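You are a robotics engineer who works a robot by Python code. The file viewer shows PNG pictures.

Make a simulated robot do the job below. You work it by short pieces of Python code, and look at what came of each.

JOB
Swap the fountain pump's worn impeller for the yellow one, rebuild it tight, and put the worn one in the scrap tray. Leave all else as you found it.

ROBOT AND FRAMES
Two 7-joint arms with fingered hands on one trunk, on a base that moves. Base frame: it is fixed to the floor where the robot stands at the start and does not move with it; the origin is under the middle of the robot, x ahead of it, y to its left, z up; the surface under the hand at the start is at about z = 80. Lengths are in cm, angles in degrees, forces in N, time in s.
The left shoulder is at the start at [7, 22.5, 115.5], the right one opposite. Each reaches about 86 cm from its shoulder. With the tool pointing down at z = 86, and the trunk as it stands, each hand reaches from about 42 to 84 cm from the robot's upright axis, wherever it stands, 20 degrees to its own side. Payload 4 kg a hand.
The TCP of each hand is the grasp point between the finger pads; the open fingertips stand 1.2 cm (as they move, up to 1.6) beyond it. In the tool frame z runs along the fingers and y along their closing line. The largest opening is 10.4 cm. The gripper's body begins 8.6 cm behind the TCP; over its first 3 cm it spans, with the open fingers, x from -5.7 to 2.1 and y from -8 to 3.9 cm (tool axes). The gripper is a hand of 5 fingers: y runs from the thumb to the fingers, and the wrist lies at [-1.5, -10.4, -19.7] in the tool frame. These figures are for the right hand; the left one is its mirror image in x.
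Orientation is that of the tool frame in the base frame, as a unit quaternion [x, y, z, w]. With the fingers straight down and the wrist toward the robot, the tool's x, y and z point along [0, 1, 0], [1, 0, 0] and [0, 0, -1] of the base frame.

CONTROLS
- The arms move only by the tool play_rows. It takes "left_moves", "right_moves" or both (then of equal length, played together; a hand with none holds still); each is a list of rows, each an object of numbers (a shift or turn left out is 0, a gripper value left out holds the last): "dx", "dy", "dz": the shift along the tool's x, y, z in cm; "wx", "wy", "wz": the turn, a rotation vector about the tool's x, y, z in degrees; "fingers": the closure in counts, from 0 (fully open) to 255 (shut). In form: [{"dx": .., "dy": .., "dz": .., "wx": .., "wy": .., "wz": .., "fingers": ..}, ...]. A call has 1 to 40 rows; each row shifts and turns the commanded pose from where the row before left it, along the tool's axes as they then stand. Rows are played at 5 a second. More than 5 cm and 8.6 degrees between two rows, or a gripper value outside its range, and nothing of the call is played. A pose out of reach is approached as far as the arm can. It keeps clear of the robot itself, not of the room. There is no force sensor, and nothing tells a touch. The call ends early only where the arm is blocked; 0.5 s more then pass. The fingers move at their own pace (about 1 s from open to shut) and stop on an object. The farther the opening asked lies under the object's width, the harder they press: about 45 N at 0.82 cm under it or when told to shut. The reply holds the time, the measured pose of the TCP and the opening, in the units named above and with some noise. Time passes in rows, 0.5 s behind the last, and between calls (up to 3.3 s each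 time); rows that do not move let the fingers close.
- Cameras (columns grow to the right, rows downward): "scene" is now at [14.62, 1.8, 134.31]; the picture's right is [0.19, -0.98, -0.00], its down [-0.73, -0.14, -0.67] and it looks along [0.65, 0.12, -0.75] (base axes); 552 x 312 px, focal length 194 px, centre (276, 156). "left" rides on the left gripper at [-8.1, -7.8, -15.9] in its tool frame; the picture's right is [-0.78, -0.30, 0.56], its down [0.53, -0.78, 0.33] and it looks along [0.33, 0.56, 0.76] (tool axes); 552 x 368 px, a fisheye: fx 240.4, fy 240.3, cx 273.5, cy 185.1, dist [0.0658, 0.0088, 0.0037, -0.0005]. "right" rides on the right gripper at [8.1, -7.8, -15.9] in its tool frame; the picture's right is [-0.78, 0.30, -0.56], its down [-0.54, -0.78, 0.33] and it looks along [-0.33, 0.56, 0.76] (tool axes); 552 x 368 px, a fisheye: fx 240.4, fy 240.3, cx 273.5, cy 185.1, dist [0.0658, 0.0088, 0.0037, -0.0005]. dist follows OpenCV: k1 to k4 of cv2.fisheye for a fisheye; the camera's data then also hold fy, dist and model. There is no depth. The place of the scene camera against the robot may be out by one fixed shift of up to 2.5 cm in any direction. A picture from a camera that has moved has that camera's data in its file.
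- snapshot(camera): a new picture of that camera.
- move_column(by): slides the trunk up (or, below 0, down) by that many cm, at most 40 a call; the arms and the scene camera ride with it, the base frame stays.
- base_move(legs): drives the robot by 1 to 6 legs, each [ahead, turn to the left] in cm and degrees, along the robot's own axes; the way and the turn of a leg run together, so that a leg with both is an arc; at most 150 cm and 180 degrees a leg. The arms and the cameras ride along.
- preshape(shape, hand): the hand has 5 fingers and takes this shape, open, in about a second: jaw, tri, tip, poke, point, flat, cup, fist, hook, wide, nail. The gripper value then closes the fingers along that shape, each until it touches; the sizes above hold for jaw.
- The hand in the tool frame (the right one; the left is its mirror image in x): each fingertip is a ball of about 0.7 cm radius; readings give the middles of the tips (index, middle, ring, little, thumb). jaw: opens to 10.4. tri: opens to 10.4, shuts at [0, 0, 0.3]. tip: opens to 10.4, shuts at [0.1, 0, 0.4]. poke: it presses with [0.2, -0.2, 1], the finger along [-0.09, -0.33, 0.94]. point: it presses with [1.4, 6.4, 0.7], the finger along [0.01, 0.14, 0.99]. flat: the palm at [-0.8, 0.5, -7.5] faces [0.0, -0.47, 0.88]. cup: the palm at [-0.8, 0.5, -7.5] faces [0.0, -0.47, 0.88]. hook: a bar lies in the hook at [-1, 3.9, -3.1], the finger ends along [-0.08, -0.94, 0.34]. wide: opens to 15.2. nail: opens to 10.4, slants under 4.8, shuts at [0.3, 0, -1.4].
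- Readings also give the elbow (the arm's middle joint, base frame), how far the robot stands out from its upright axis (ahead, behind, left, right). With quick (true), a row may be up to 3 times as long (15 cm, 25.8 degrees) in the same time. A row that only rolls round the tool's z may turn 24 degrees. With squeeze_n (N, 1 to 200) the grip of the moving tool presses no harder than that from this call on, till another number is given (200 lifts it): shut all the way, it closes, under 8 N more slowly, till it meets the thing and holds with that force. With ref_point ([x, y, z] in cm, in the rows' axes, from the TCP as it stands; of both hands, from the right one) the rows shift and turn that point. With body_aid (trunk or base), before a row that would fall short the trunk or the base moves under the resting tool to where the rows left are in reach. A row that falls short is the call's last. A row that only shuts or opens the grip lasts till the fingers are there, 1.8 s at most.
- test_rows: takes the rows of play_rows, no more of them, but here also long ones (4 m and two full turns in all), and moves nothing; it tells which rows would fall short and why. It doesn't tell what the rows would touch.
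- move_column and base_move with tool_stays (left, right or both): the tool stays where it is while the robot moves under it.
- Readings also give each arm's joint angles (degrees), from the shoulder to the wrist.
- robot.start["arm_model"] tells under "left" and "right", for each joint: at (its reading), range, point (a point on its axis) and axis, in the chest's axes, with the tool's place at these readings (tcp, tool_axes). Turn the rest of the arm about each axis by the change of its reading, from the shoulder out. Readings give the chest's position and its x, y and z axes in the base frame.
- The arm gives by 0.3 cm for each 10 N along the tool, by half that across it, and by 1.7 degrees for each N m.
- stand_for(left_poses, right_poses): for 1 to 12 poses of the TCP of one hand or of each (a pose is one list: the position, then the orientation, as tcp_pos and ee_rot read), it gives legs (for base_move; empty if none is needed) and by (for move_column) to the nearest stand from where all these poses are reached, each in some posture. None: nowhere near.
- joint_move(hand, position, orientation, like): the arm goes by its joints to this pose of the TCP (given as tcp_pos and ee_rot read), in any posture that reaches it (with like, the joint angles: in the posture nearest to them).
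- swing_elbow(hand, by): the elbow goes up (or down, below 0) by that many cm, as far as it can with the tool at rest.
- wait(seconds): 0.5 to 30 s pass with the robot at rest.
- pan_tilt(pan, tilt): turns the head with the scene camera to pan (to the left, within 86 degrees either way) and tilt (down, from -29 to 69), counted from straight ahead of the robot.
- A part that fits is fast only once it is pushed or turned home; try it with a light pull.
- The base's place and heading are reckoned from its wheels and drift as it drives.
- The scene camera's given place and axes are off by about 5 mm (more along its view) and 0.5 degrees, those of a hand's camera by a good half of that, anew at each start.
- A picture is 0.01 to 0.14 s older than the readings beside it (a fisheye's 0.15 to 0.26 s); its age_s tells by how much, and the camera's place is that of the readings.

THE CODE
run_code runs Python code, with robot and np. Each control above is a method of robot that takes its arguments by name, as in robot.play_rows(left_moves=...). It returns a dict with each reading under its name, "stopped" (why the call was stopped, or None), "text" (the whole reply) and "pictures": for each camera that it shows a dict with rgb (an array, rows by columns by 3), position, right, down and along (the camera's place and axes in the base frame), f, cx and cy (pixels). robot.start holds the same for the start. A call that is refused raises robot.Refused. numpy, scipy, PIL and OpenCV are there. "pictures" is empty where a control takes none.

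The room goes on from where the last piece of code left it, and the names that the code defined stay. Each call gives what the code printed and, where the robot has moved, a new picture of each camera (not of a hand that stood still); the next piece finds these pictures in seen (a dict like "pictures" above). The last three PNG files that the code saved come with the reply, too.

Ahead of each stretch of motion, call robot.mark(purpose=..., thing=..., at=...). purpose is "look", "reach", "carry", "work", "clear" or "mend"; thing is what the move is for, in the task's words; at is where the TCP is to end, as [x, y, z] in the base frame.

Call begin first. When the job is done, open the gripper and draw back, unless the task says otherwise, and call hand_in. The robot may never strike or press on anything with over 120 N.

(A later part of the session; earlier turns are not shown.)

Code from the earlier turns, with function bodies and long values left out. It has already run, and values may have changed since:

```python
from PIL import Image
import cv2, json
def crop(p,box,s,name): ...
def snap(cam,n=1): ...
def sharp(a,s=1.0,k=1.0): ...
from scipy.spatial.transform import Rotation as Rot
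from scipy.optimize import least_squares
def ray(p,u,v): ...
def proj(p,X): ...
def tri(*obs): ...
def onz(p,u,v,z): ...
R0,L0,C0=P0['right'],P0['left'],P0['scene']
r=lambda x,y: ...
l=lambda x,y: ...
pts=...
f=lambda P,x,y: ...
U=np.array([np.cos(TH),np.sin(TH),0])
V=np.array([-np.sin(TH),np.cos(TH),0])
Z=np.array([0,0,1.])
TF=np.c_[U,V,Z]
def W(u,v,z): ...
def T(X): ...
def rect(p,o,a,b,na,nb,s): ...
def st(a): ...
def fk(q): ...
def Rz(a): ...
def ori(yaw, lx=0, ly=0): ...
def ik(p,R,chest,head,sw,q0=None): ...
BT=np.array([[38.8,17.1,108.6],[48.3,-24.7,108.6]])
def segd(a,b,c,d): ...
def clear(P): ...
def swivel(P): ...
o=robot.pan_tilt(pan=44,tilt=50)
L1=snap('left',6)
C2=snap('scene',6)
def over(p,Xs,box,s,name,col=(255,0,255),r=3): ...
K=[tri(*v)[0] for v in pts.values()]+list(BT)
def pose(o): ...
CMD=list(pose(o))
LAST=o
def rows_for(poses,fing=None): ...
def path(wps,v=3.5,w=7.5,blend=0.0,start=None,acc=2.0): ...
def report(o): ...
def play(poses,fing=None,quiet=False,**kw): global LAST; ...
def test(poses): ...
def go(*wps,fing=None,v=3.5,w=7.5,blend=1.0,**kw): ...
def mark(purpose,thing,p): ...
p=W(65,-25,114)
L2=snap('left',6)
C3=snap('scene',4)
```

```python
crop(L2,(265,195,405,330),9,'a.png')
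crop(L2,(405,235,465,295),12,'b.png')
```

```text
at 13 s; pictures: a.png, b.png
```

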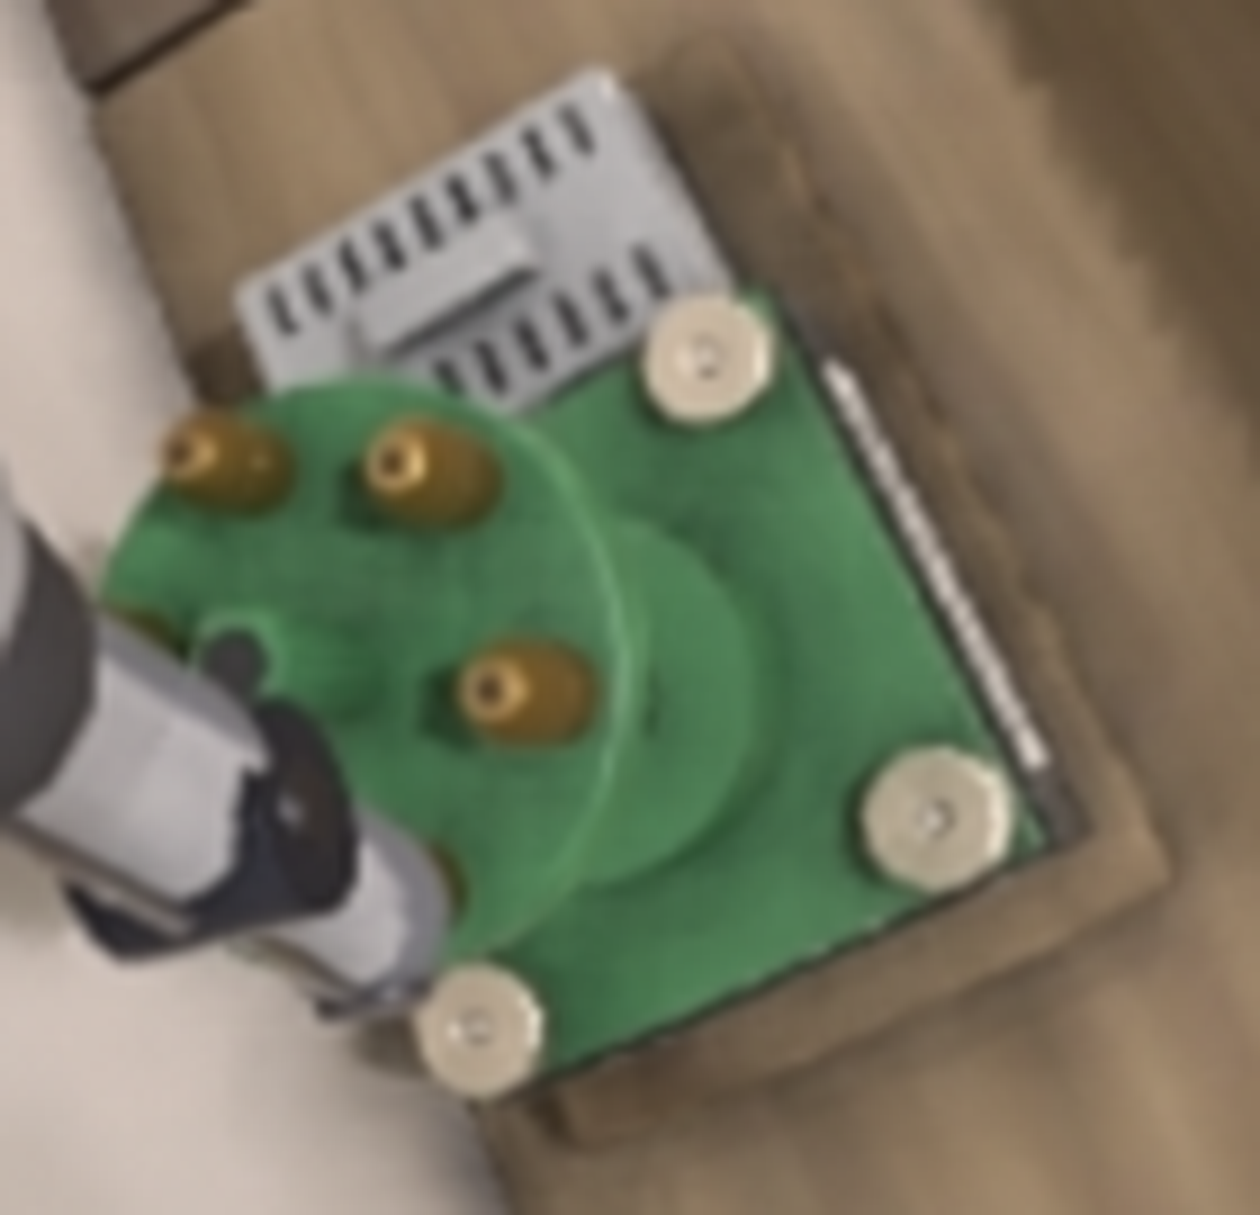

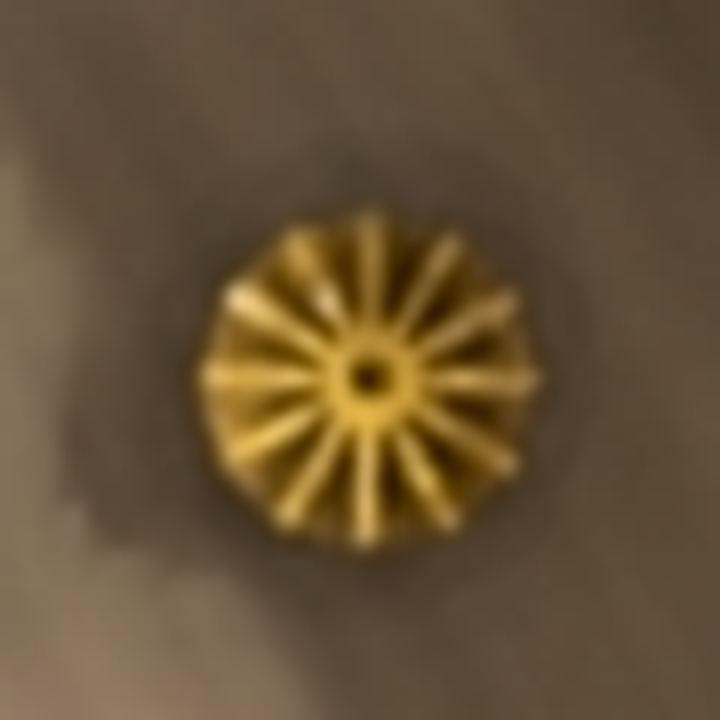

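```python
def px(box,s,x,y): return (box[0]+(x+.5)/s-.5,box[1]+(y+.5)/s-.5)
VIEWS={'L0':(L0,'L',0),'R0':(R0,'R',0),'L1':(L1,'L',1),'L2':(L2,'L',1)}
OBS=[]
def add(view,box,s,wt=1.,**k):
    for n,(x,y) in k.items(): OBS.append((view,n,np.array(px(box,s,x,y)),wt))
add('R0',(50,0),5,nFL=(384,462),nFR=(675,592),nBL=(513,279),nBR=(765,396),top=(735,62),imp=(152,820),z150=(617,104),z210=(745,172),z90=(600,26))
add('L0',(330,15),5,nFL=(375,605),nFR=(558,406),nBL=(167,468),top=(266,115),imp=(588,930),z150=(322,211),z210=(406,130),z90=(192,218))
add('L1',(190,270),7,.5,nFL=(483,570),nFR=(503,326),nBR=(320,283),imp=(795,660))
add('L2',(265,195),9,1.5,nFL=(935,819),nFR=(706,358),nBL=(476,1028),top=(235,662),z150=(490,689),z210=(392,463),z270=(181,454))
add('L2',(405,235),12,1.5,imp=(368,377))
add('L2',(265,195),9,.7,tBR=(93,95),cFL=(1040,845),cFR=(768,287)); add('L0',(0,0),2.5,.5,tBR=(1090,115)); add('R0',(0,0),2.5,.5,tBR=(665,335))
add('R0',(50,0),5,.5,cFL=(328,520),cFR=(685,668));add('L0',(330,15),5,.5,cFL=(385,680),cFR=(604,435))
add('L2',(0,0),2.5,.5,bTR=(1095,122),foot=(1060,417));add('R0',(0,0),2.5,.5,bTR=(650,778),foot=(433,662));add('L1',(190,270),7,.5,bTR=(903,318),foot=(1103,208))
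FREE={'imp':W(54.7,-17,83.7),'tBR':W(81,-48,80),'cFL':W(65,-18,87),'cFR':W(65,-30,87),'bTR':W(42,-34,108),'foot':W(45,-35,80.4)}
def corr(p,c,odo=None,n=None):
    B=np.c_[p['right'],p['down'],p['along']];U_,_,Vt=np.linalg.svd(B);B=U_@Vt;pos=p['position']+B@c[3:6];B=B@Rot.from_rotvec(np.radians(c[:3])).as_matrix()
    if n is not None: pos=pos+n[3:];B=Rot.from_rotvec(np.radians(n[:3])).as_matrix()@B
    if odo is not None: Q=Rz(odo[0]);pos=Q@pos+np.r_[odo[1:],0];B=Q@B
    q=dict(p);q.update(position=pos,right=B[:,0],down=B[:,1],along=B[:,2]);return q
def model(g):
    cu,cv,yaw,a,zn,rn,zz,ph,zt=g[:9];c=W(cu,cv,0);Q=TF@Rz(yaw);M={'top':c+Z*zt}
    for n,(i,j) in dict(nFL=(-1,1),nFR=(-1,-1),nBL=(1,1),nBR=(1,-1)).items(): M[n]=c+Q@np.array([i*a,j*a,zn])
    for k in range(30,360,60): M['z%d'%k]=c+Q@np.array([rn*np.cos(np.radians(k+ph)),rn*np.sin(np.radians(k+ph)),zz])
    return M
EXTRA=[]
def bundle(show=True):
    global CL,G,M,XF,VC
    vn=list(VIEWS);fn=list(FREE)
    x0=np.r_[np.zeros(15),[71,-24,1,5,89,3.5,102.6,0,103.3],np.concatenate([FREE[k] for k in fn]),np.zeros(6*len(vn))]
    def unpack(x):
        M=model(x[15:24])
        for i,k in enumerate(fn): M[k]=x[24+3*i:27+3*i]
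        N=x[24+3*len(fn):].reshape(-1,6)
        C={v:corr(VIEWS[v][0],x[:6] if VIEWS[v][1]=='L' else x[6:12],x[12:15] if VIEWS[v][2]==0 else None,N[i]) for i,v in enumerate(vn)}
        return M,N,C
    def res(x):
        M,N,C=unpack(x)
        r=[(proj(C[v],M[n])[0]-q)*wt/.5 for v,n,q,wt in OBS]
        e=[f(x[:6],M) for f in EXTRA]
        return np.concatenate(r+e+[x[:12]/.3,x[12:15]/[2,1,1],(N/[.08,.08,.08,.04,.04,.04]).ravel()])
    s=least_squares(res,x0,loss='soft_l1');M,N,VC=unpack(s.x);CL=s.x[:6];G=s.x[15:24]
    sd=np.sqrt(np.diag(np.linalg.pinv(s.jac.T@s.jac)))
    if show:
        print('CL',CL,sd[:6],'CR',s.x[6:12],'odo',s.x[12:15]);print('G',G,sd[15:24])
        for k in fn: print(k,T(M[k]))
        print('big',[(v,n,(proj(VC[v],M[n])[0]-q).round(1).tolist()) for v,n,q,wt in OBS if np.abs(proj(VC[v],M[n])[0]-q).max()>.8])
bundle()
def circ(c,r,n=24): return [c+r*(np.cos(t)*U+np.sin(t)*V) for t in np.linspace(0,2*np.pi,n,endpoint=False)]
c=W(G[0],G[1],0)
Xs=circ(c+Z*100.2,4.9,40)+circ(c+Z*99.3,4.9,40)+sum([circ(M[k],1.2,12) for k in ('nFL','nFR','nBL','nBR')],[])+circ(c+Z*89.6,3.3,30)
over(VC['L2'],Xs,(265,195,405,330),7,'a.png',r=2);over(VC['L0'],Xs,(330,15,500,180),6,'b.png',r=2);over(VC['R0'],Xs,(90,0,260,160),6,'c.png',r=2)
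```

```text
CL [-0.02  0.31  0.04  0.17  0.04 -0.25] [0.15 0.18 0.17 0.26 0.22 0.27] CR [ 0.35  0.1   0.13 -0.11 -0.25  0.07] odo [ 0.87 -0.35 -0.02]
G [ 69.95 -24.05   0.81   4.78  90.17   3.36 103.21   0.02 103.96] [0.25 0.24 0.33 0.04 0.38 0.04 0.31 0.48 0.31]
imp [ 54.38 -17.28  84.88]
tBR [ 80.72 -48.46  78.71]
cFL [ 63.96 -18.22  88.11]
cFR [ 64.   -30.09  88.37]
bTR [ 41.39 -35.31 108.51]
foot [ 45.48 -35.27  80.35]
big [('L0', 'cFR', [0.9, -0.1])]
at 13 s; pictures: a.png, b.png, c.png
```

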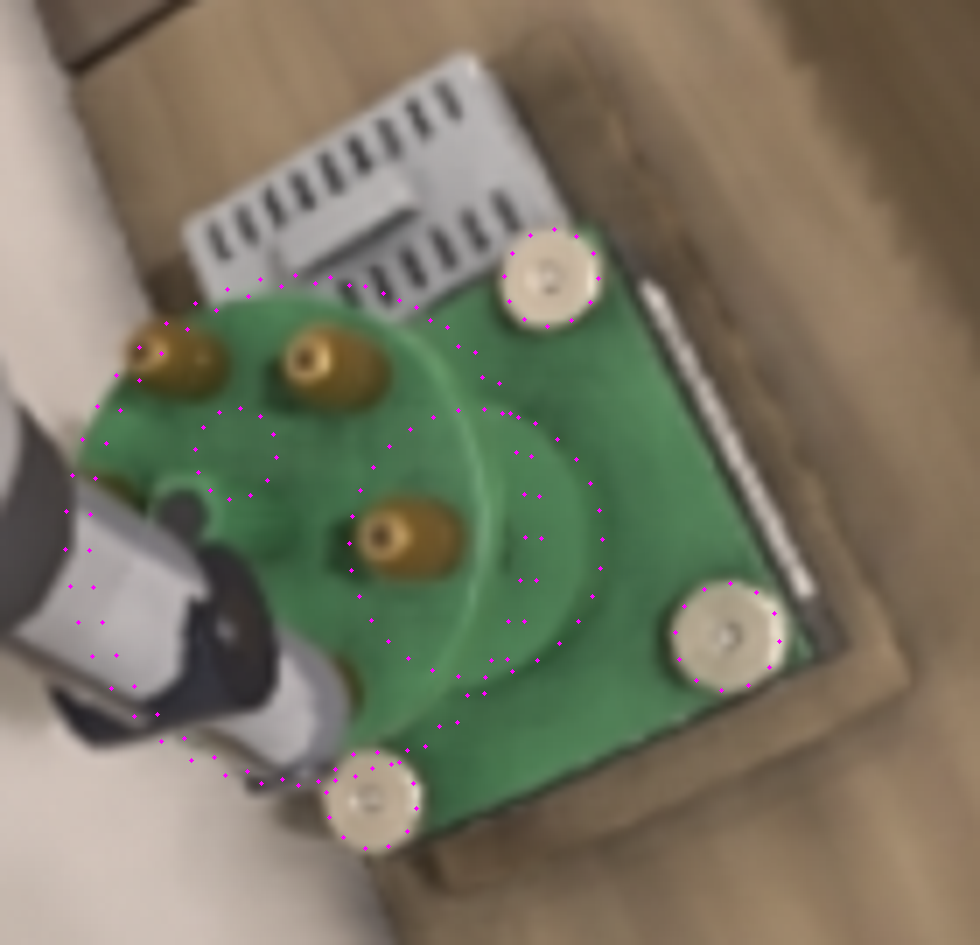

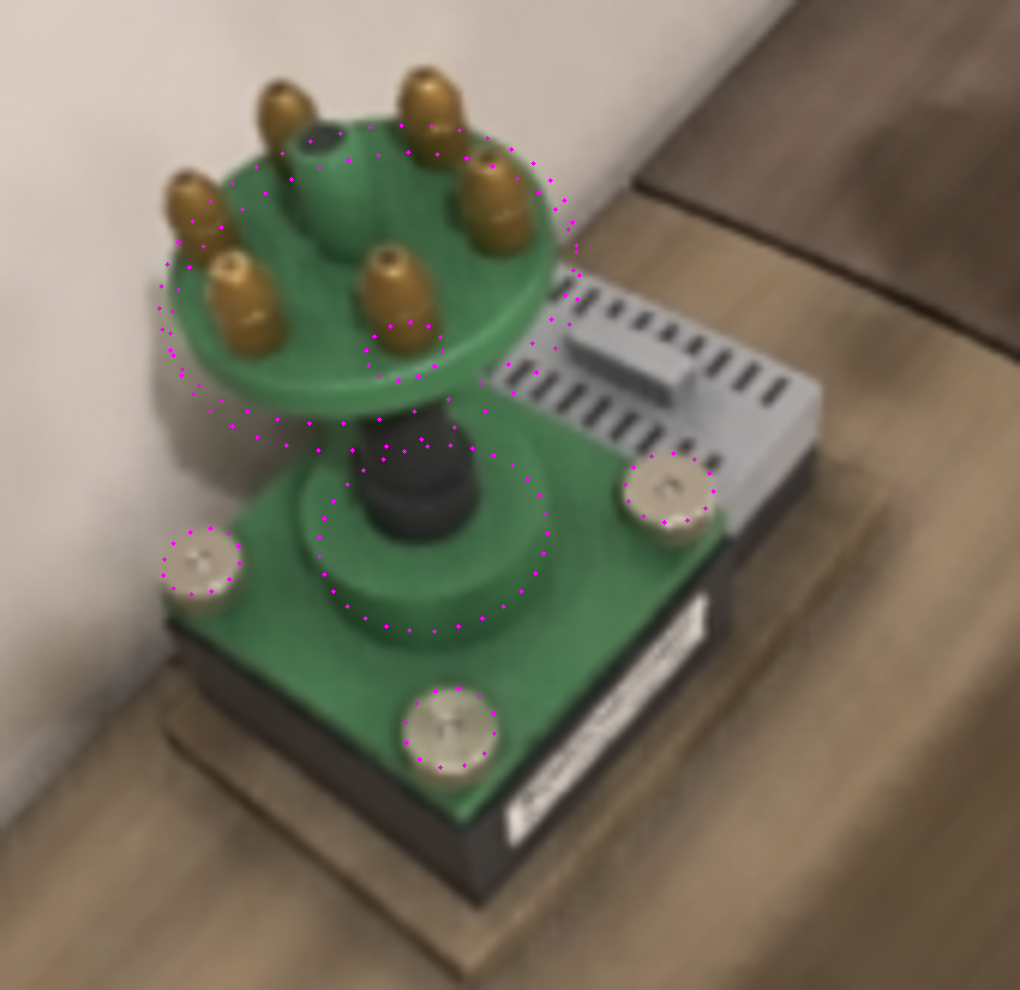

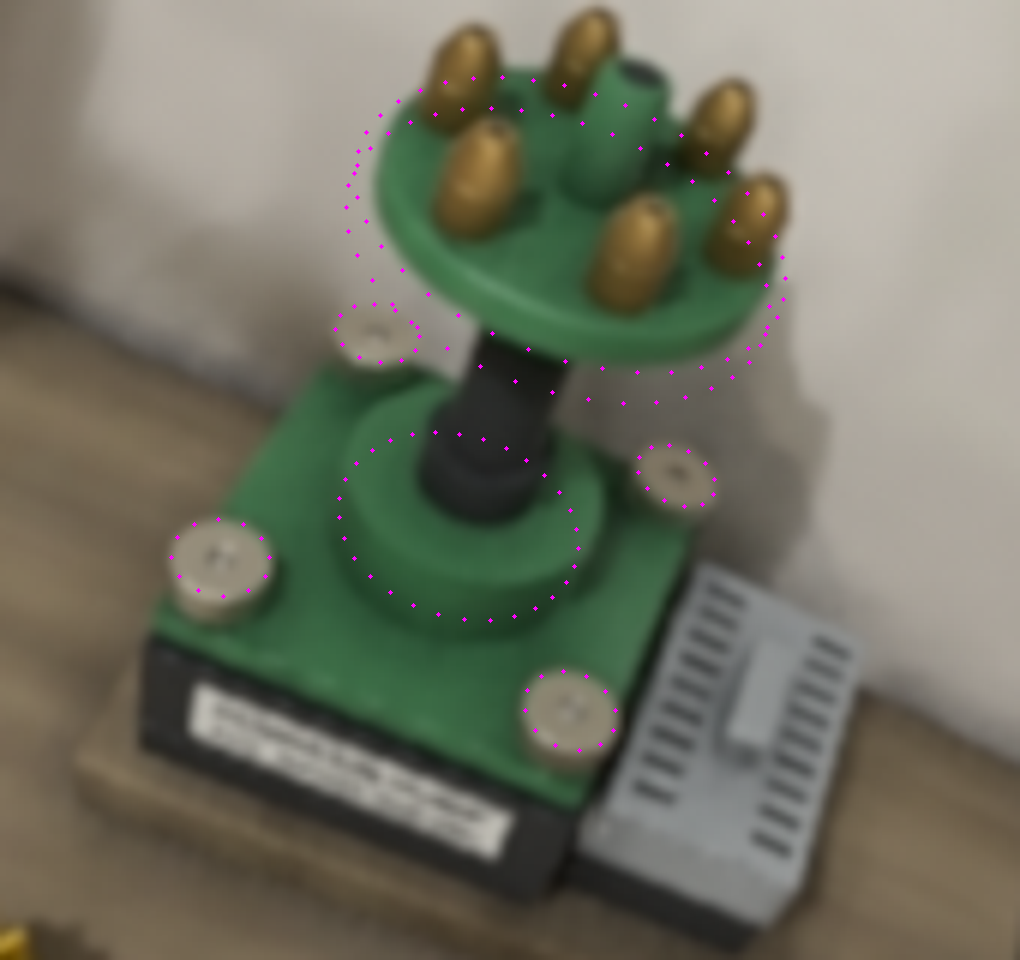

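```python
o=robot.preshape(shape='tri',hand='left');LAST=o
print(o['left_fingertips'],o['left_gripper_width']);report(o)
Xs=circ(c+Z*101.1,4.6,40)+circ(c+Z*100.3,4.6,40)+circ(c+Z*91.2,3.3,30)+circ(c+Z*91.2,1.4,16)
a=over(VC['L0'],Xs,(345,15,445,135),7,None,r=2);b=over(VC['R0'],Xs,(135,0,235,120),7,None,r=2)
Image.fromarray(np.hstack([a,b])).save('a.png')
C4=snap('scene',4);crop(C4,(205,20,305,120),10,'b.png')
```

```text
[[-0.85, 5.8, 0.29], [0.91, 5.89, 0.34], [2.5, -0.72, -5.25], [3.55, -0.89, -5.76], [0.04, -5.87, 0.16]] 10.16
t 13.6 stop None tcp [ 65.07 -24.99 113.91] err [ 0.07  0.01 -0.09] rot [-0.1   0.13  0.05] w 10.16 elbow [ 54.3  14.  130.6] q [36.7, 79.4, -31.6, 92.1, 95.2, -61.1, -22.3] chest z 135.4
at 14 s; pictures: scene, a.png, b.png
```

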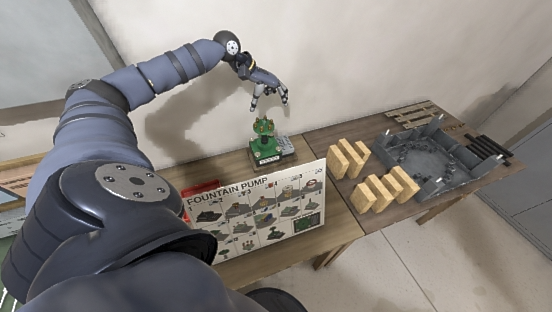

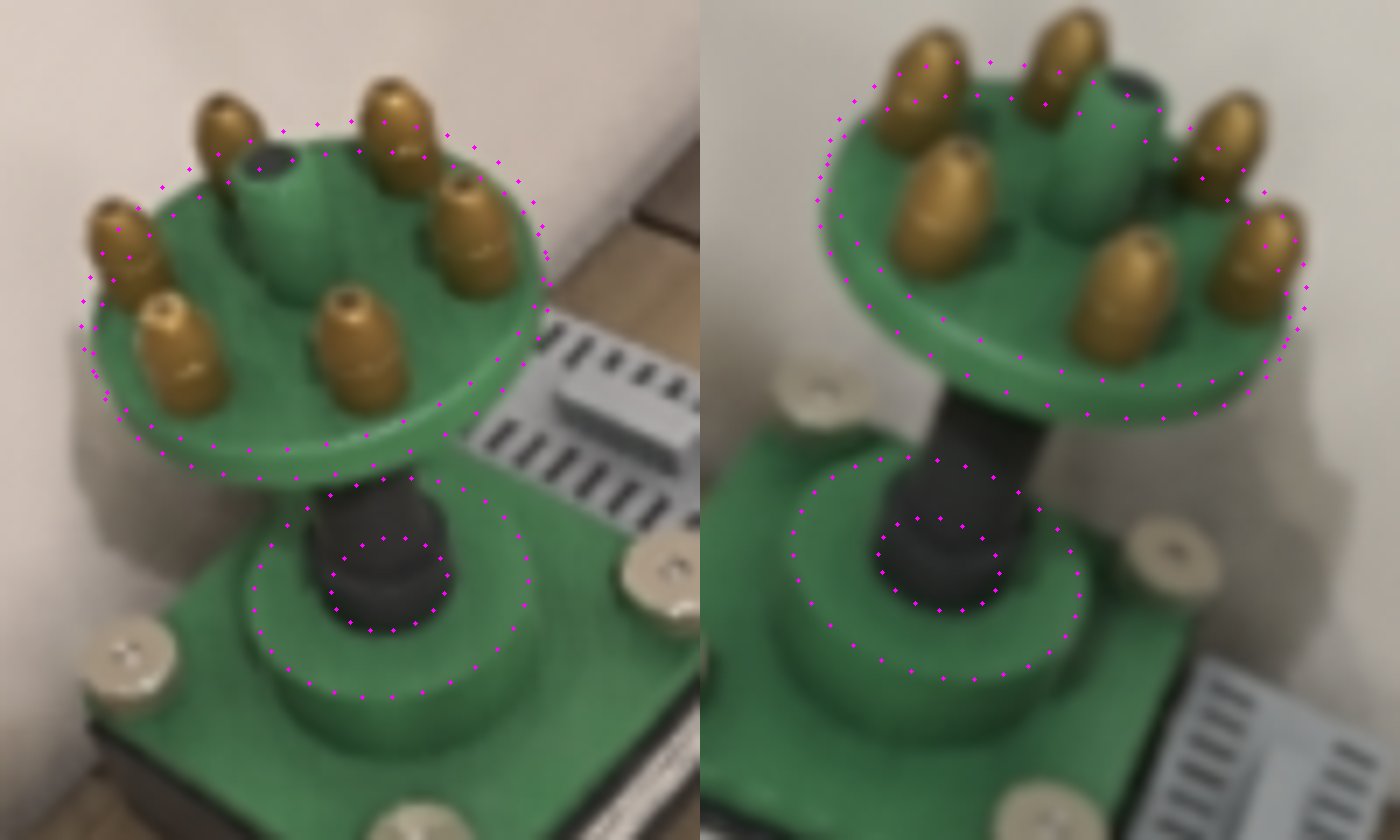

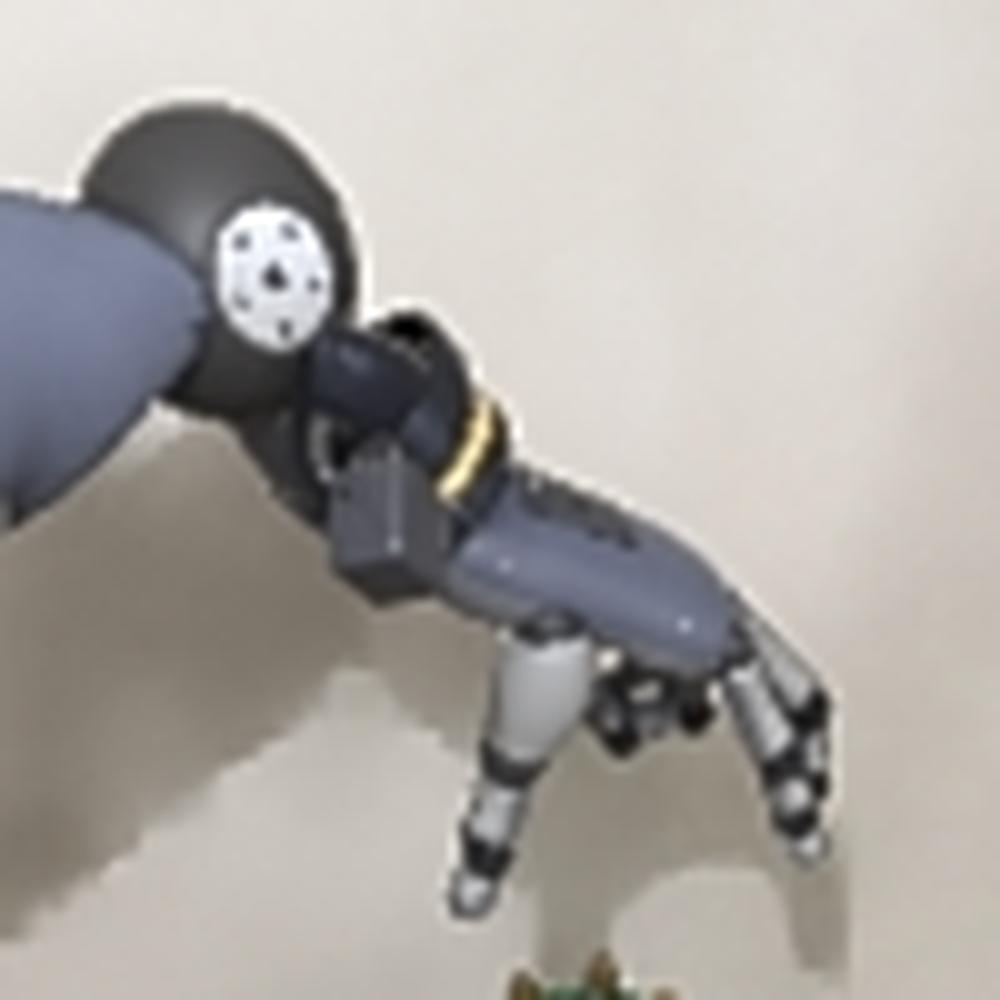

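```python
p=W(G[0]-.1,G[1],104.6)
mark('reach','spray head of the pump',p)
o=robot.preshape(shape='jaw',hand='left')
go((W(G[0]-.1,G[1],108),ori(-65)),(p,ori(-65)),v=2.5)
L3=snap('left',6)
crop(L3,(220,140,440,340),6,'a.png')
Xs=circ(c+Z*100.8,4.5,40)+[M[k] for k in M if k[0] in 'nz' or k=='top']
over(corr(L3,CL),Xs,(220,140,440,340),6,'b.png',r=2)
```

```text
t 16.2 stop None tcp [ 70.06 -24.06 104.55] err [ 0.2  -0.01 -0.05] rot [ 0.09  0.24 -0.22] w 10.41 elbow [ 53.8  13.9 128.7] q [28.5, 77.7, -36.8, 88.7, 76.4, -45.5, 5.0] chest z 135.4
at 16 s; pictures: scene, left, a.png, b.png
```

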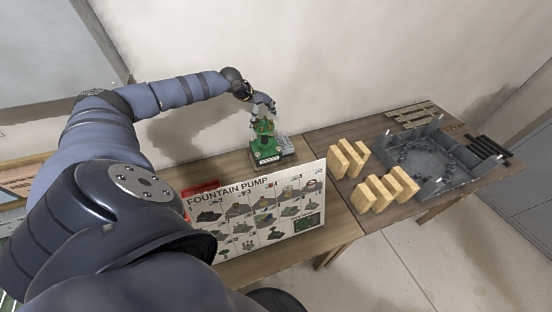

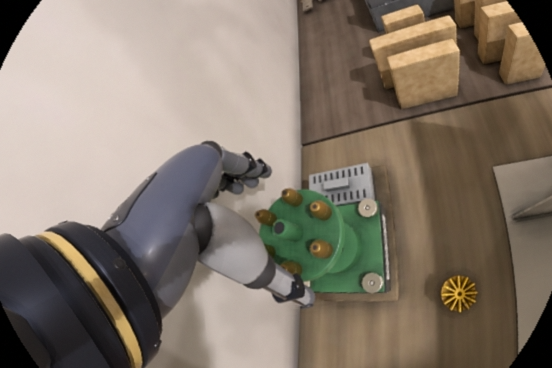

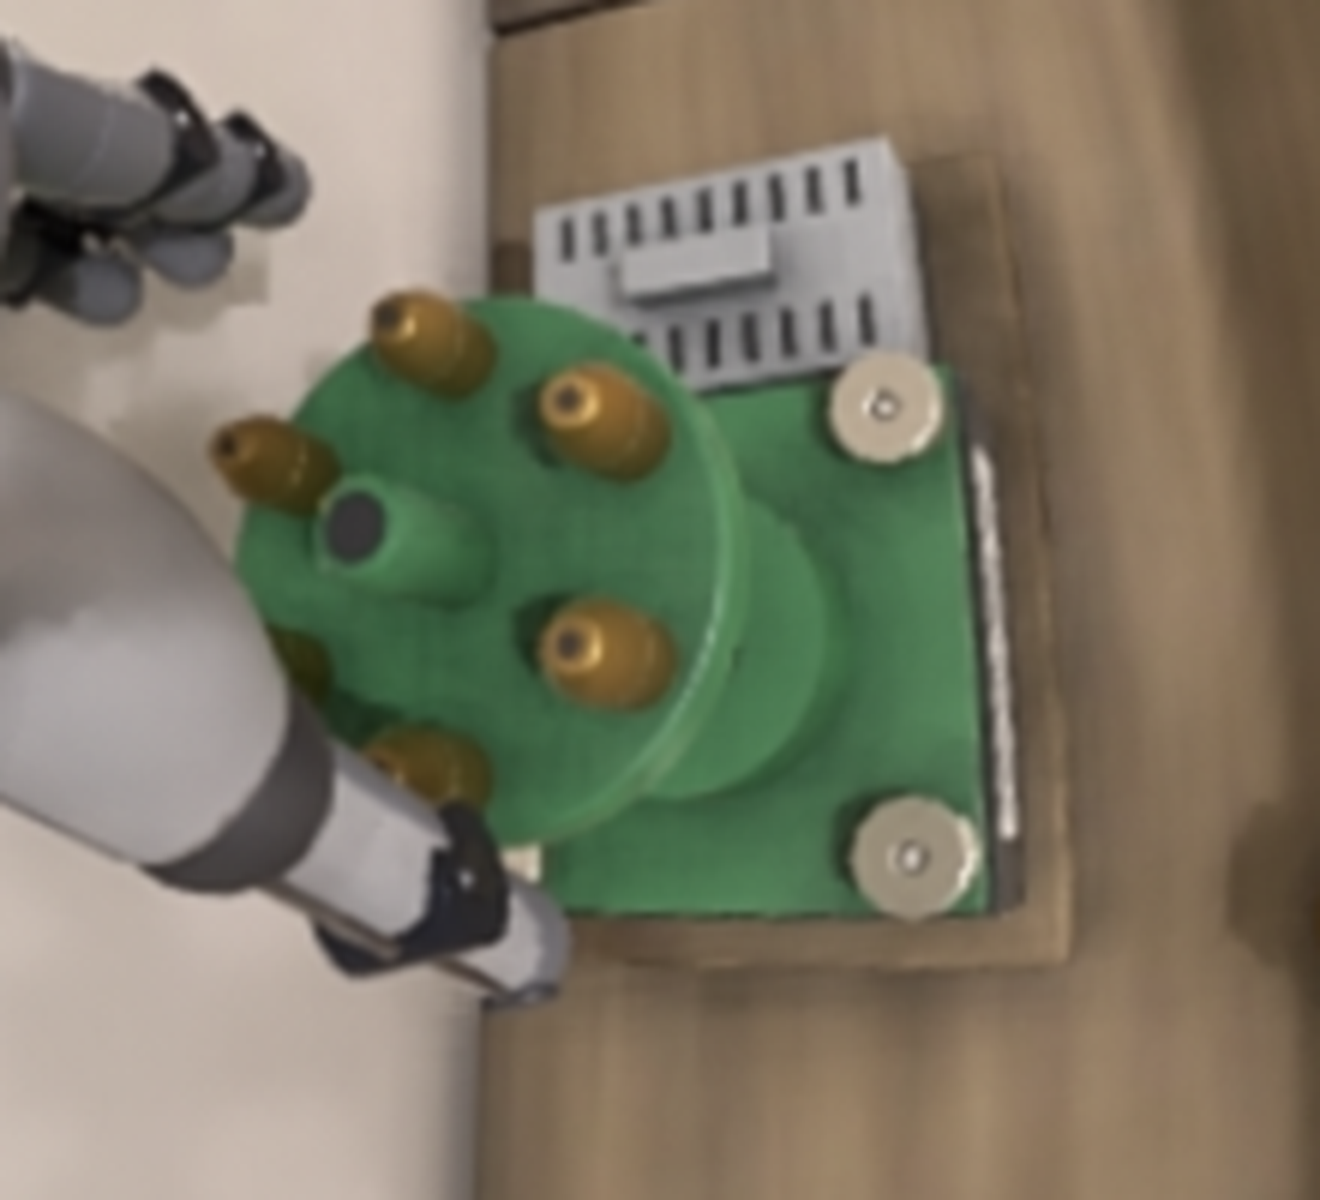

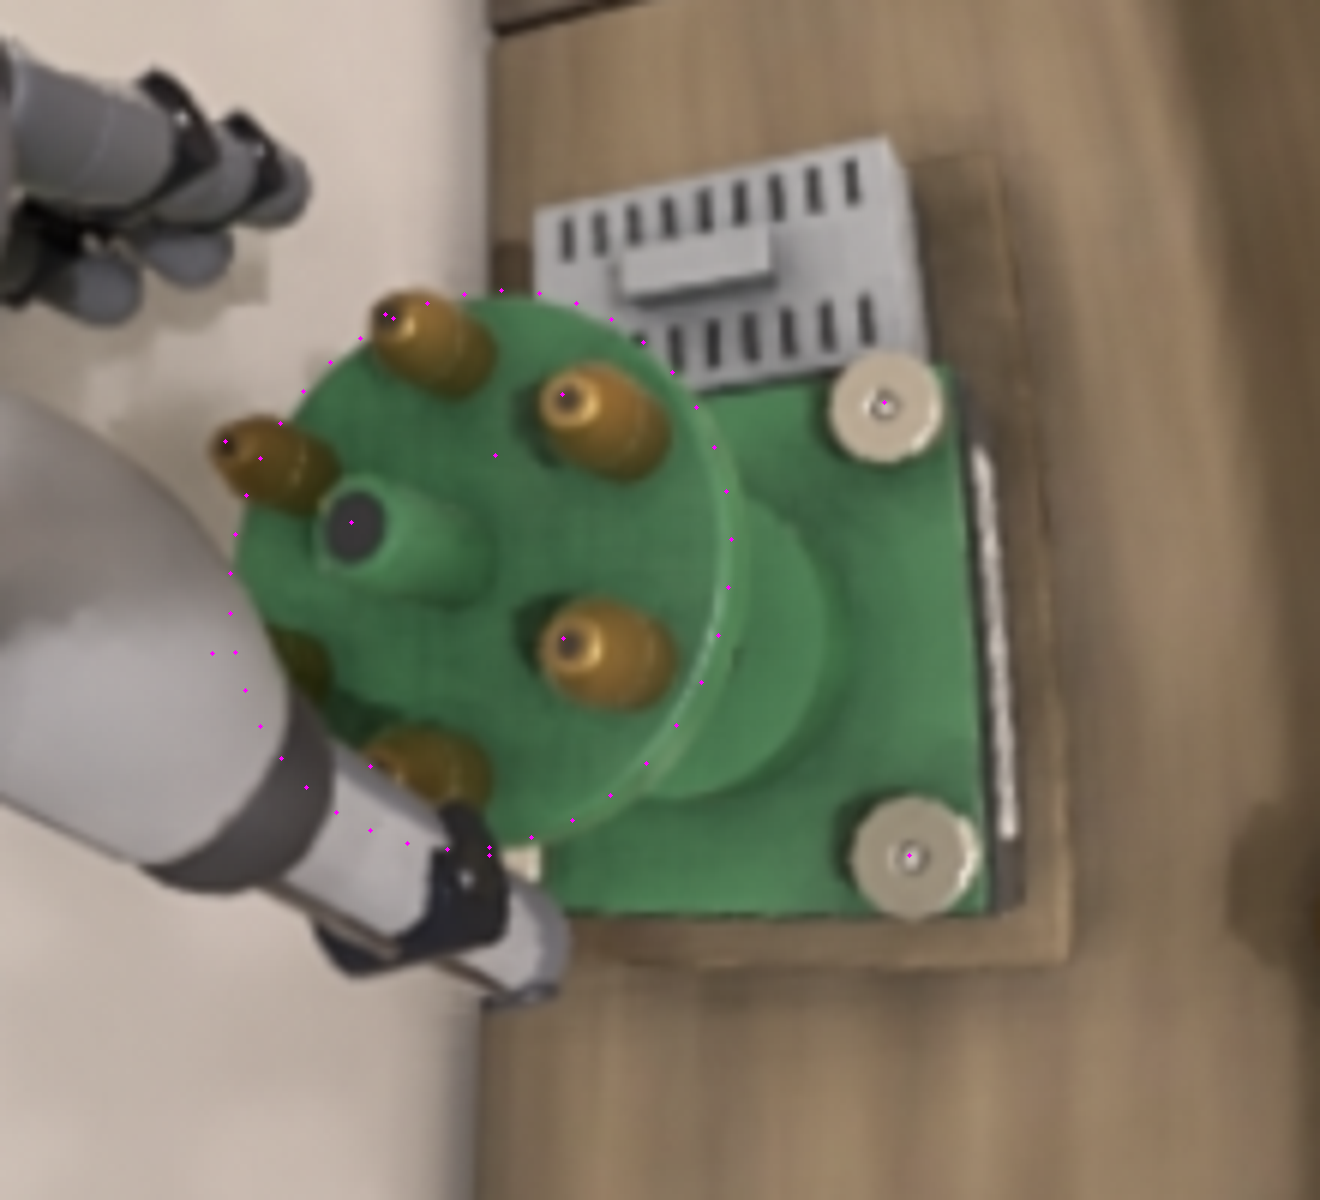

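```python
VIEWS['L3']=(L3,'L',1)
add('L3',(220,140),6,1.5,nFL=(910,858),nFR=(884,406),top=(356,526),z150=(570,644),z210=(568,399),z270=(387,319),z330=(227,446))
add('L3',(220,140),6,.6,tBR=(493,37),cFL=(988,912),cFR=(948,366))
add('L3',(0,0),1,.7,imp=(459.5,293))
bundle()
def tips(o): p,R=pose(o); return np.array(o['left_fingertips'])@R.T+p
def ball(p,X,r,n=16):
    d=X-p['position'];d/=np.linalg.norm(d);a=np.cross(d,[0.3,0.5,0.8]);a/=np.linalg.norm(a);b=np.cross(d,a)
    return [X+r*(np.cos(t)*a+np.sin(t)*b) for t in np.linspace(0,2*np.pi,n,endpoint=False)]
Lc=corr(L3,CL)
Xs=sum([ball(Lc,t,.7) for t in tips(LAST)],[])
a=over(Lc,Xs,(215,140,285,210),9,None,r=2);b=over(Lc,Xs,(260,255,330,325),9,None,r=2)
Image.fromarray(np.hstack([a,b])).save('a.png')
for y in (20,100,140,310,360):
    g=L3['rgb'][y].astype(float).sum(1)[285:320];i=np.argmin(np.gradient(g))+285;print(y,i,T(onz(Lc,i,y,80)))
```

```text
CL [-0.05  0.41 -0.01  0.2  -0.05 -0.23] [0.12 0.17 0.16 0.21 0.18 0.24] CR [ 0.3   0.1   0.14 -0.02 -0.23  0.17] odo [ 0.98 -0.56 -0.09]
G [ 69.86 -24.08   0.91   4.78  90.07   3.38 103.14   0.07 103.88] [0.17 0.16 0.29 0.03 0.36 0.03 0.3  0.32 0.3 ]
imp [ 54.21 -17.31  84.83]
tBR [ 80.75 -48.53  78.5 ]
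cFL [ 63.78 -18.21  88.1 ]
cFR [ 63.95 -30.18  88.22]
bTR [ 41.27 -35.38 108.48]
foot [ 45.33 -35.34  80.29]
big [('L2', 'cFR', [-0.8, 0.2]), ('L0', 'tBR', [-0.5, 0.8])]
20 297 [ 81.29 -99.01  80.  ]
100 299 [ 80.86 -61.01  80.  ]
140 300 [ 80.58 -49.06  80.  ]
310 299 [ 79.91 -13.9   80.  ]
360 297 [79.8  -4.61 80.  ]
at 16 s; pictures: a.png
```

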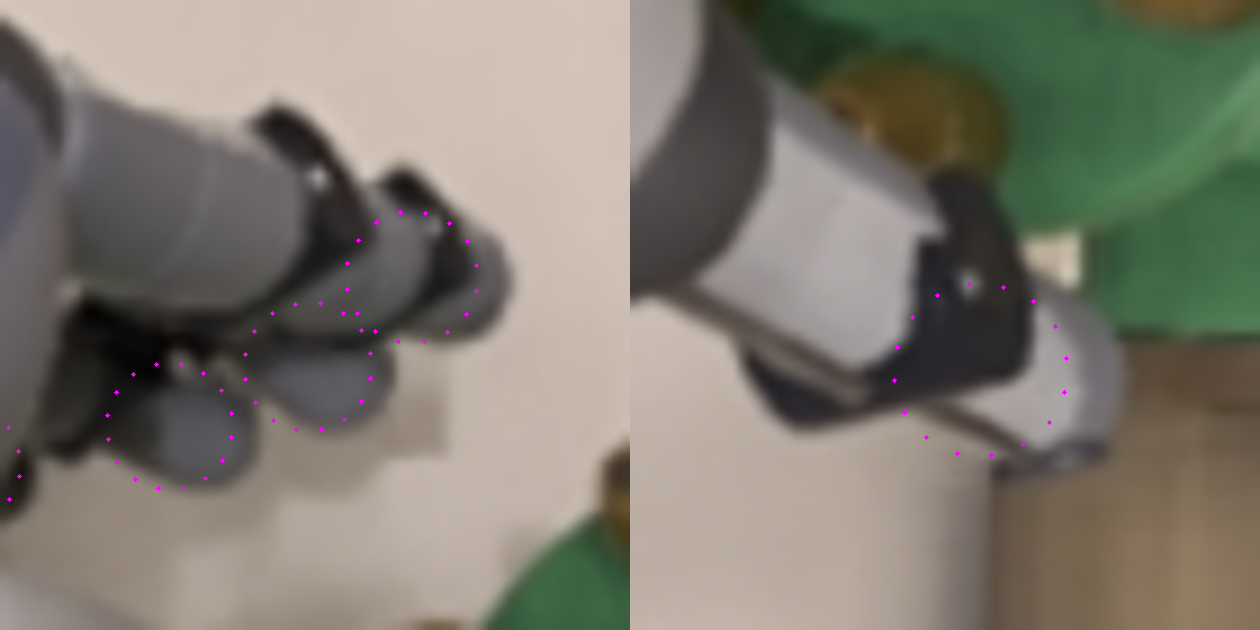

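```python
TIPS3=tips(LAST)
tq=[px((215,140),9,450,280),px((215,140),9,337,375),px((215,140),9,203,435),px((260,255),9,1040-630,372)]
def e_tips(cl,M):
    return ((proj(corr(L3,cl),TIPS3[[0,1,2,4]]+np.array([0,0,-.08]))-np.array(tq))/1.0).ravel()
EXTRA[:]=[e_tips]
bundle();print(e_tips(CL,M))
Lc=corr(L3,CL)
for y in (20,100,140,310,360):
    g=L3['rgb'][y].astype(float).sum(1)[285:320];i=np.argmin(np.gradient(g))+285;print(y,i,T(onz(Lc,i,y,80)))
c=W(G[0],G[1],0)
Xs=circ(c+Z*100.8,4.5,40)+circ(c+Z*100.0,4.5,40)
over(VC['L3'],Xs,(240,170,370,300),8,'a.png',r=2)
```

```text
CL [-0.04  0.43  0.03 -0.14 -0.1  -0.26] [0.12 0.16 0.16 0.09 0.07 0.15] CR [ 0.36  0.07  0.15 -0.03 -0.48  0.01] odo [ 0.93 -0.39 -0.25]
G [ 70.09 -24.13   0.85   4.77  90.33   3.38 103.38   0.09 104.12] [0.13 0.08 0.29 0.03 0.25 0.03 0.18 0.32 0.18]
imp [ 54.47 -17.36  85.09]
tBR [ 80.91 -48.51  78.83]
cFL [ 64.02 -18.26  88.36]
cFR [ 64.17 -30.22  88.48]
bTR [ 41.52 -35.4  108.72]
foot [ 45.59 -35.35  80.55]
big [('L2', 'cFR', [-0.8, 0.2])]
[-0.37  0.51  0.57 -0.18  0.05 -0.21 -1.68 -0.06]
20 297 [ 81.59 -99.4   80.  ]
100 299 [ 81.19 -61.24  80.  ]
140 300 [ 80.92 -49.23  80.  ]
310 299 [ 80.29 -13.88  80.  ]
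360 297 [80.19 -4.54 80.  ]
at 16 s; pictures: a.png
```

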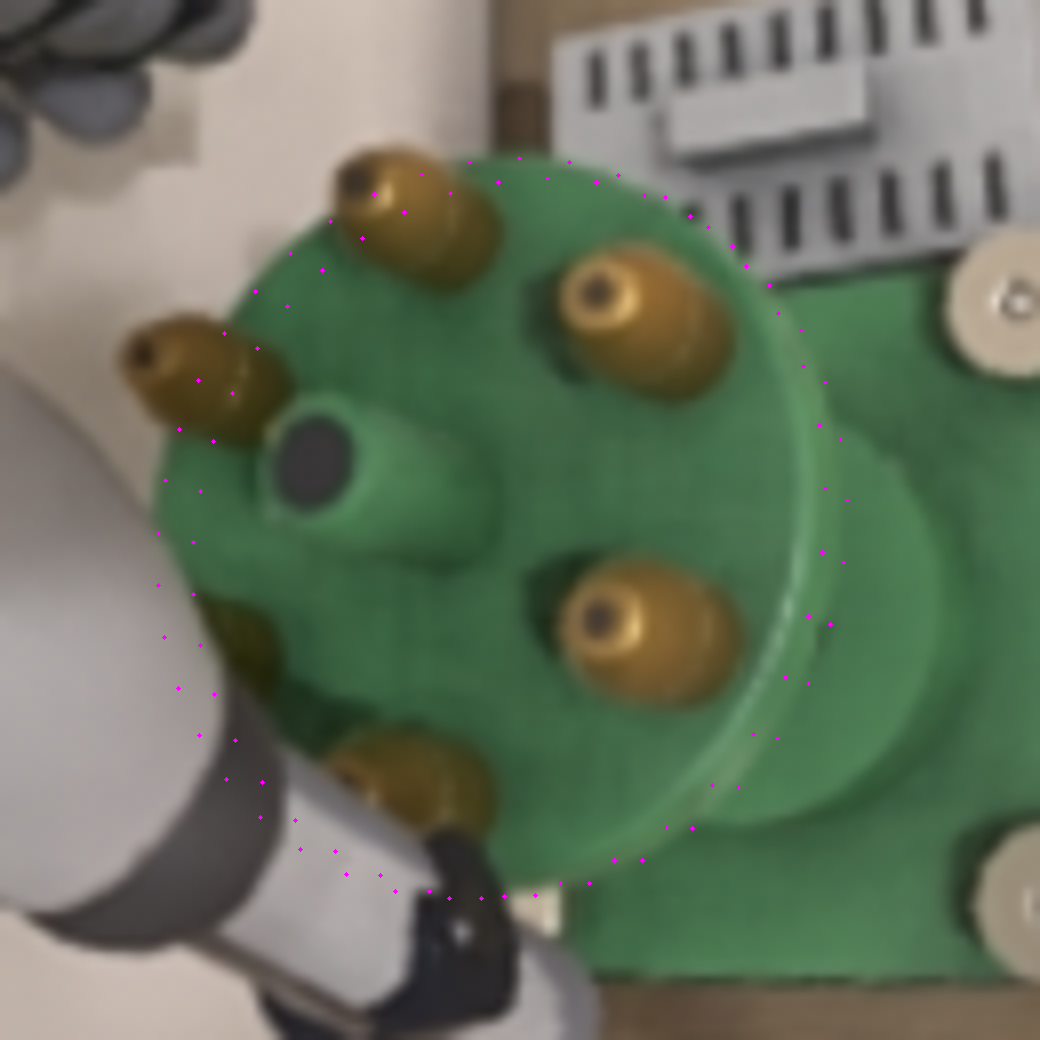

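```python
pH=W(69.87,-24.18,100.9);RH=ori(-65)
mark('reach','spray head of the pump',pH)
go((pH,RH),v=1.5)
o=play([(pH,RH)],50,squeeze_n=30);print(o['left_fingertips'])
L4=snap('left',3)
mark('work','spray head of the pump',pH+Z*.8)
o=play([(pH+Z*.4,RH),(pH+Z*.8,RH)]);print(o['left_fingertips'])
L5=snap('left',3)
a=over(L4,[],(200,120,400,320),3.5,None);b=over(L5,[],(200,120,400,320),3.5,None)
Image.fromarray(np.hstack([a,b])).save('a.png')
```

```text
t 17.5 stop None tcp [ 70.09 -24.1  100.87] err [ 0.22  0.08 -0.03] rot [ 0.09  0.24 -0.22] w 10.41 elbow [ 53.6  13.3 127.1] q [26.5, 74.5, -38.0, 85.4, 74.6, -41.9, 3.8] chest z 135.4
t 18.8 stop None tcp [ 70.   -23.95 100.75] err [ 0.13  0.23 -0.15] rot [ 0.21  0.25 -0.22] w 9.17 elbow [ 54.   13.5 127. ] q [26.4, 74.6, -38.0, 85.6, 74.7, -41.9, 3.9] chest z 135.38
[[-0.67, 5.05, 0.42], [1.16, 5.13, 0.46], [2.64, 4.9, 0.02], [4.3, 4.93, -1.57], [0.05, -4.7, 0.54]]
t 19.5 stop None tcp [ 70.08 -23.94 100.91] err [ 0.21  0.24 -0.79] rot [ 0.52  0.51 -0.22] w 9.17 elbow [ 53.7  13.5 127.2] q [26.6, 74.9, -38.0, 86.0, 74.7, -42.5, 4.2] chest z 135.34
[[-0.67, 5.05, 0.42], [1.16, 5.13, 0.46], [2.64, 4.9, 0.02], [4.3, 4.93, -1.57], [-0.14, -4.72, 0.49]]
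at 19 s; pictures: scene, left, a.png
```

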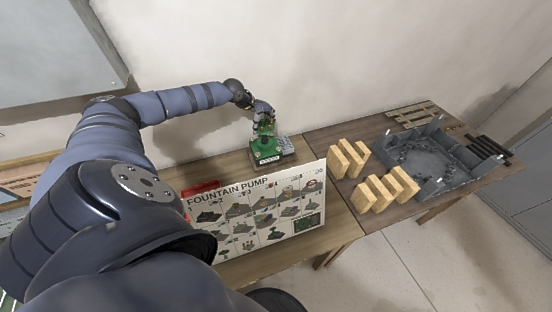

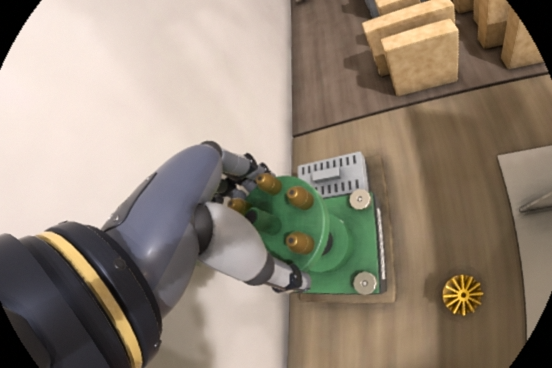

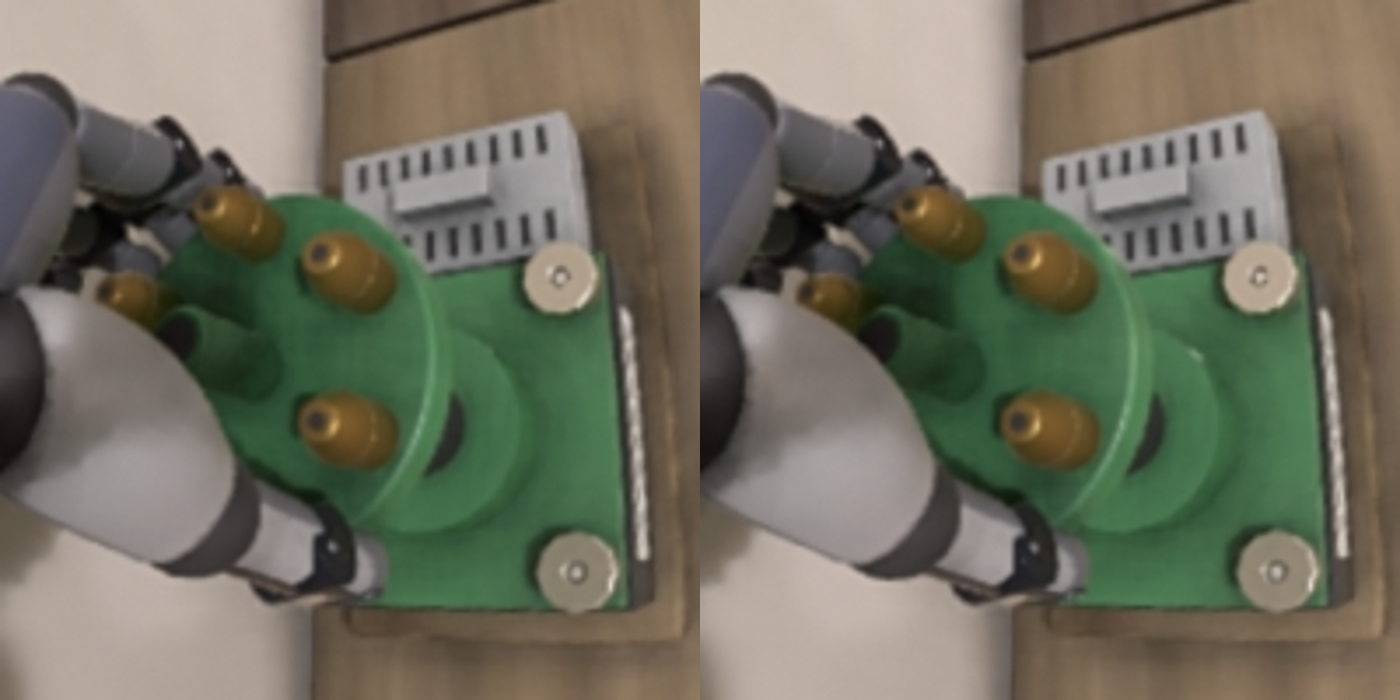

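```python
def about(pose_,c,a,dz=0): p,R=pose_;Q=Rz(a);return (c+Q@(p-c)+Z*dz,Q@R)
cH=pH+W(.12,.03,0)
mark('work','spray head of the pump',pH)
o=play([(pH+Z*.1,RH),about((pH,RH),cH,2,.1),about((pH,RH),cH,4,.1)]);print(o['left_fingertips'])
L6=snap('left',3)
a=over(L4,[],(200,120,400,320),3.5,None);b=over(L6,[],(200,120,400,320),3.5,None)
Image.fromarray(np.hstack([a,b])).save('a.png')
a=rect(corr(L4,CL),W(76,-18,103.38),-V,-U,600,600,50);b=rect(corr(L6,CL),W(76,-18,103.38),-V,-U,600,600,50)
Image.fromarray(np.hstack([a,b])).save('b.png')
```

```text
t 20.5 stop None tcp [ 69.91 -24.09 100.69] err [ 0.04  0.1  -0.31] rot [ 0.29  0.39 -0.41] w 9.17 elbow [ 54.1  13.4 127.5] q [27.4, 75.2, -40.1, 87.1, 70.2, -41.6, 11.9] chest z 135.45
[[-0.73, 5.01, 0.44], [1.16, 5.13, 0.46], [2.64, 4.9, 0.02], [4.3, 4.93, -1.57], [0.13, -4.69, 0.42]]
at 20 s; pictures: scene, left, a.png, b.png
```

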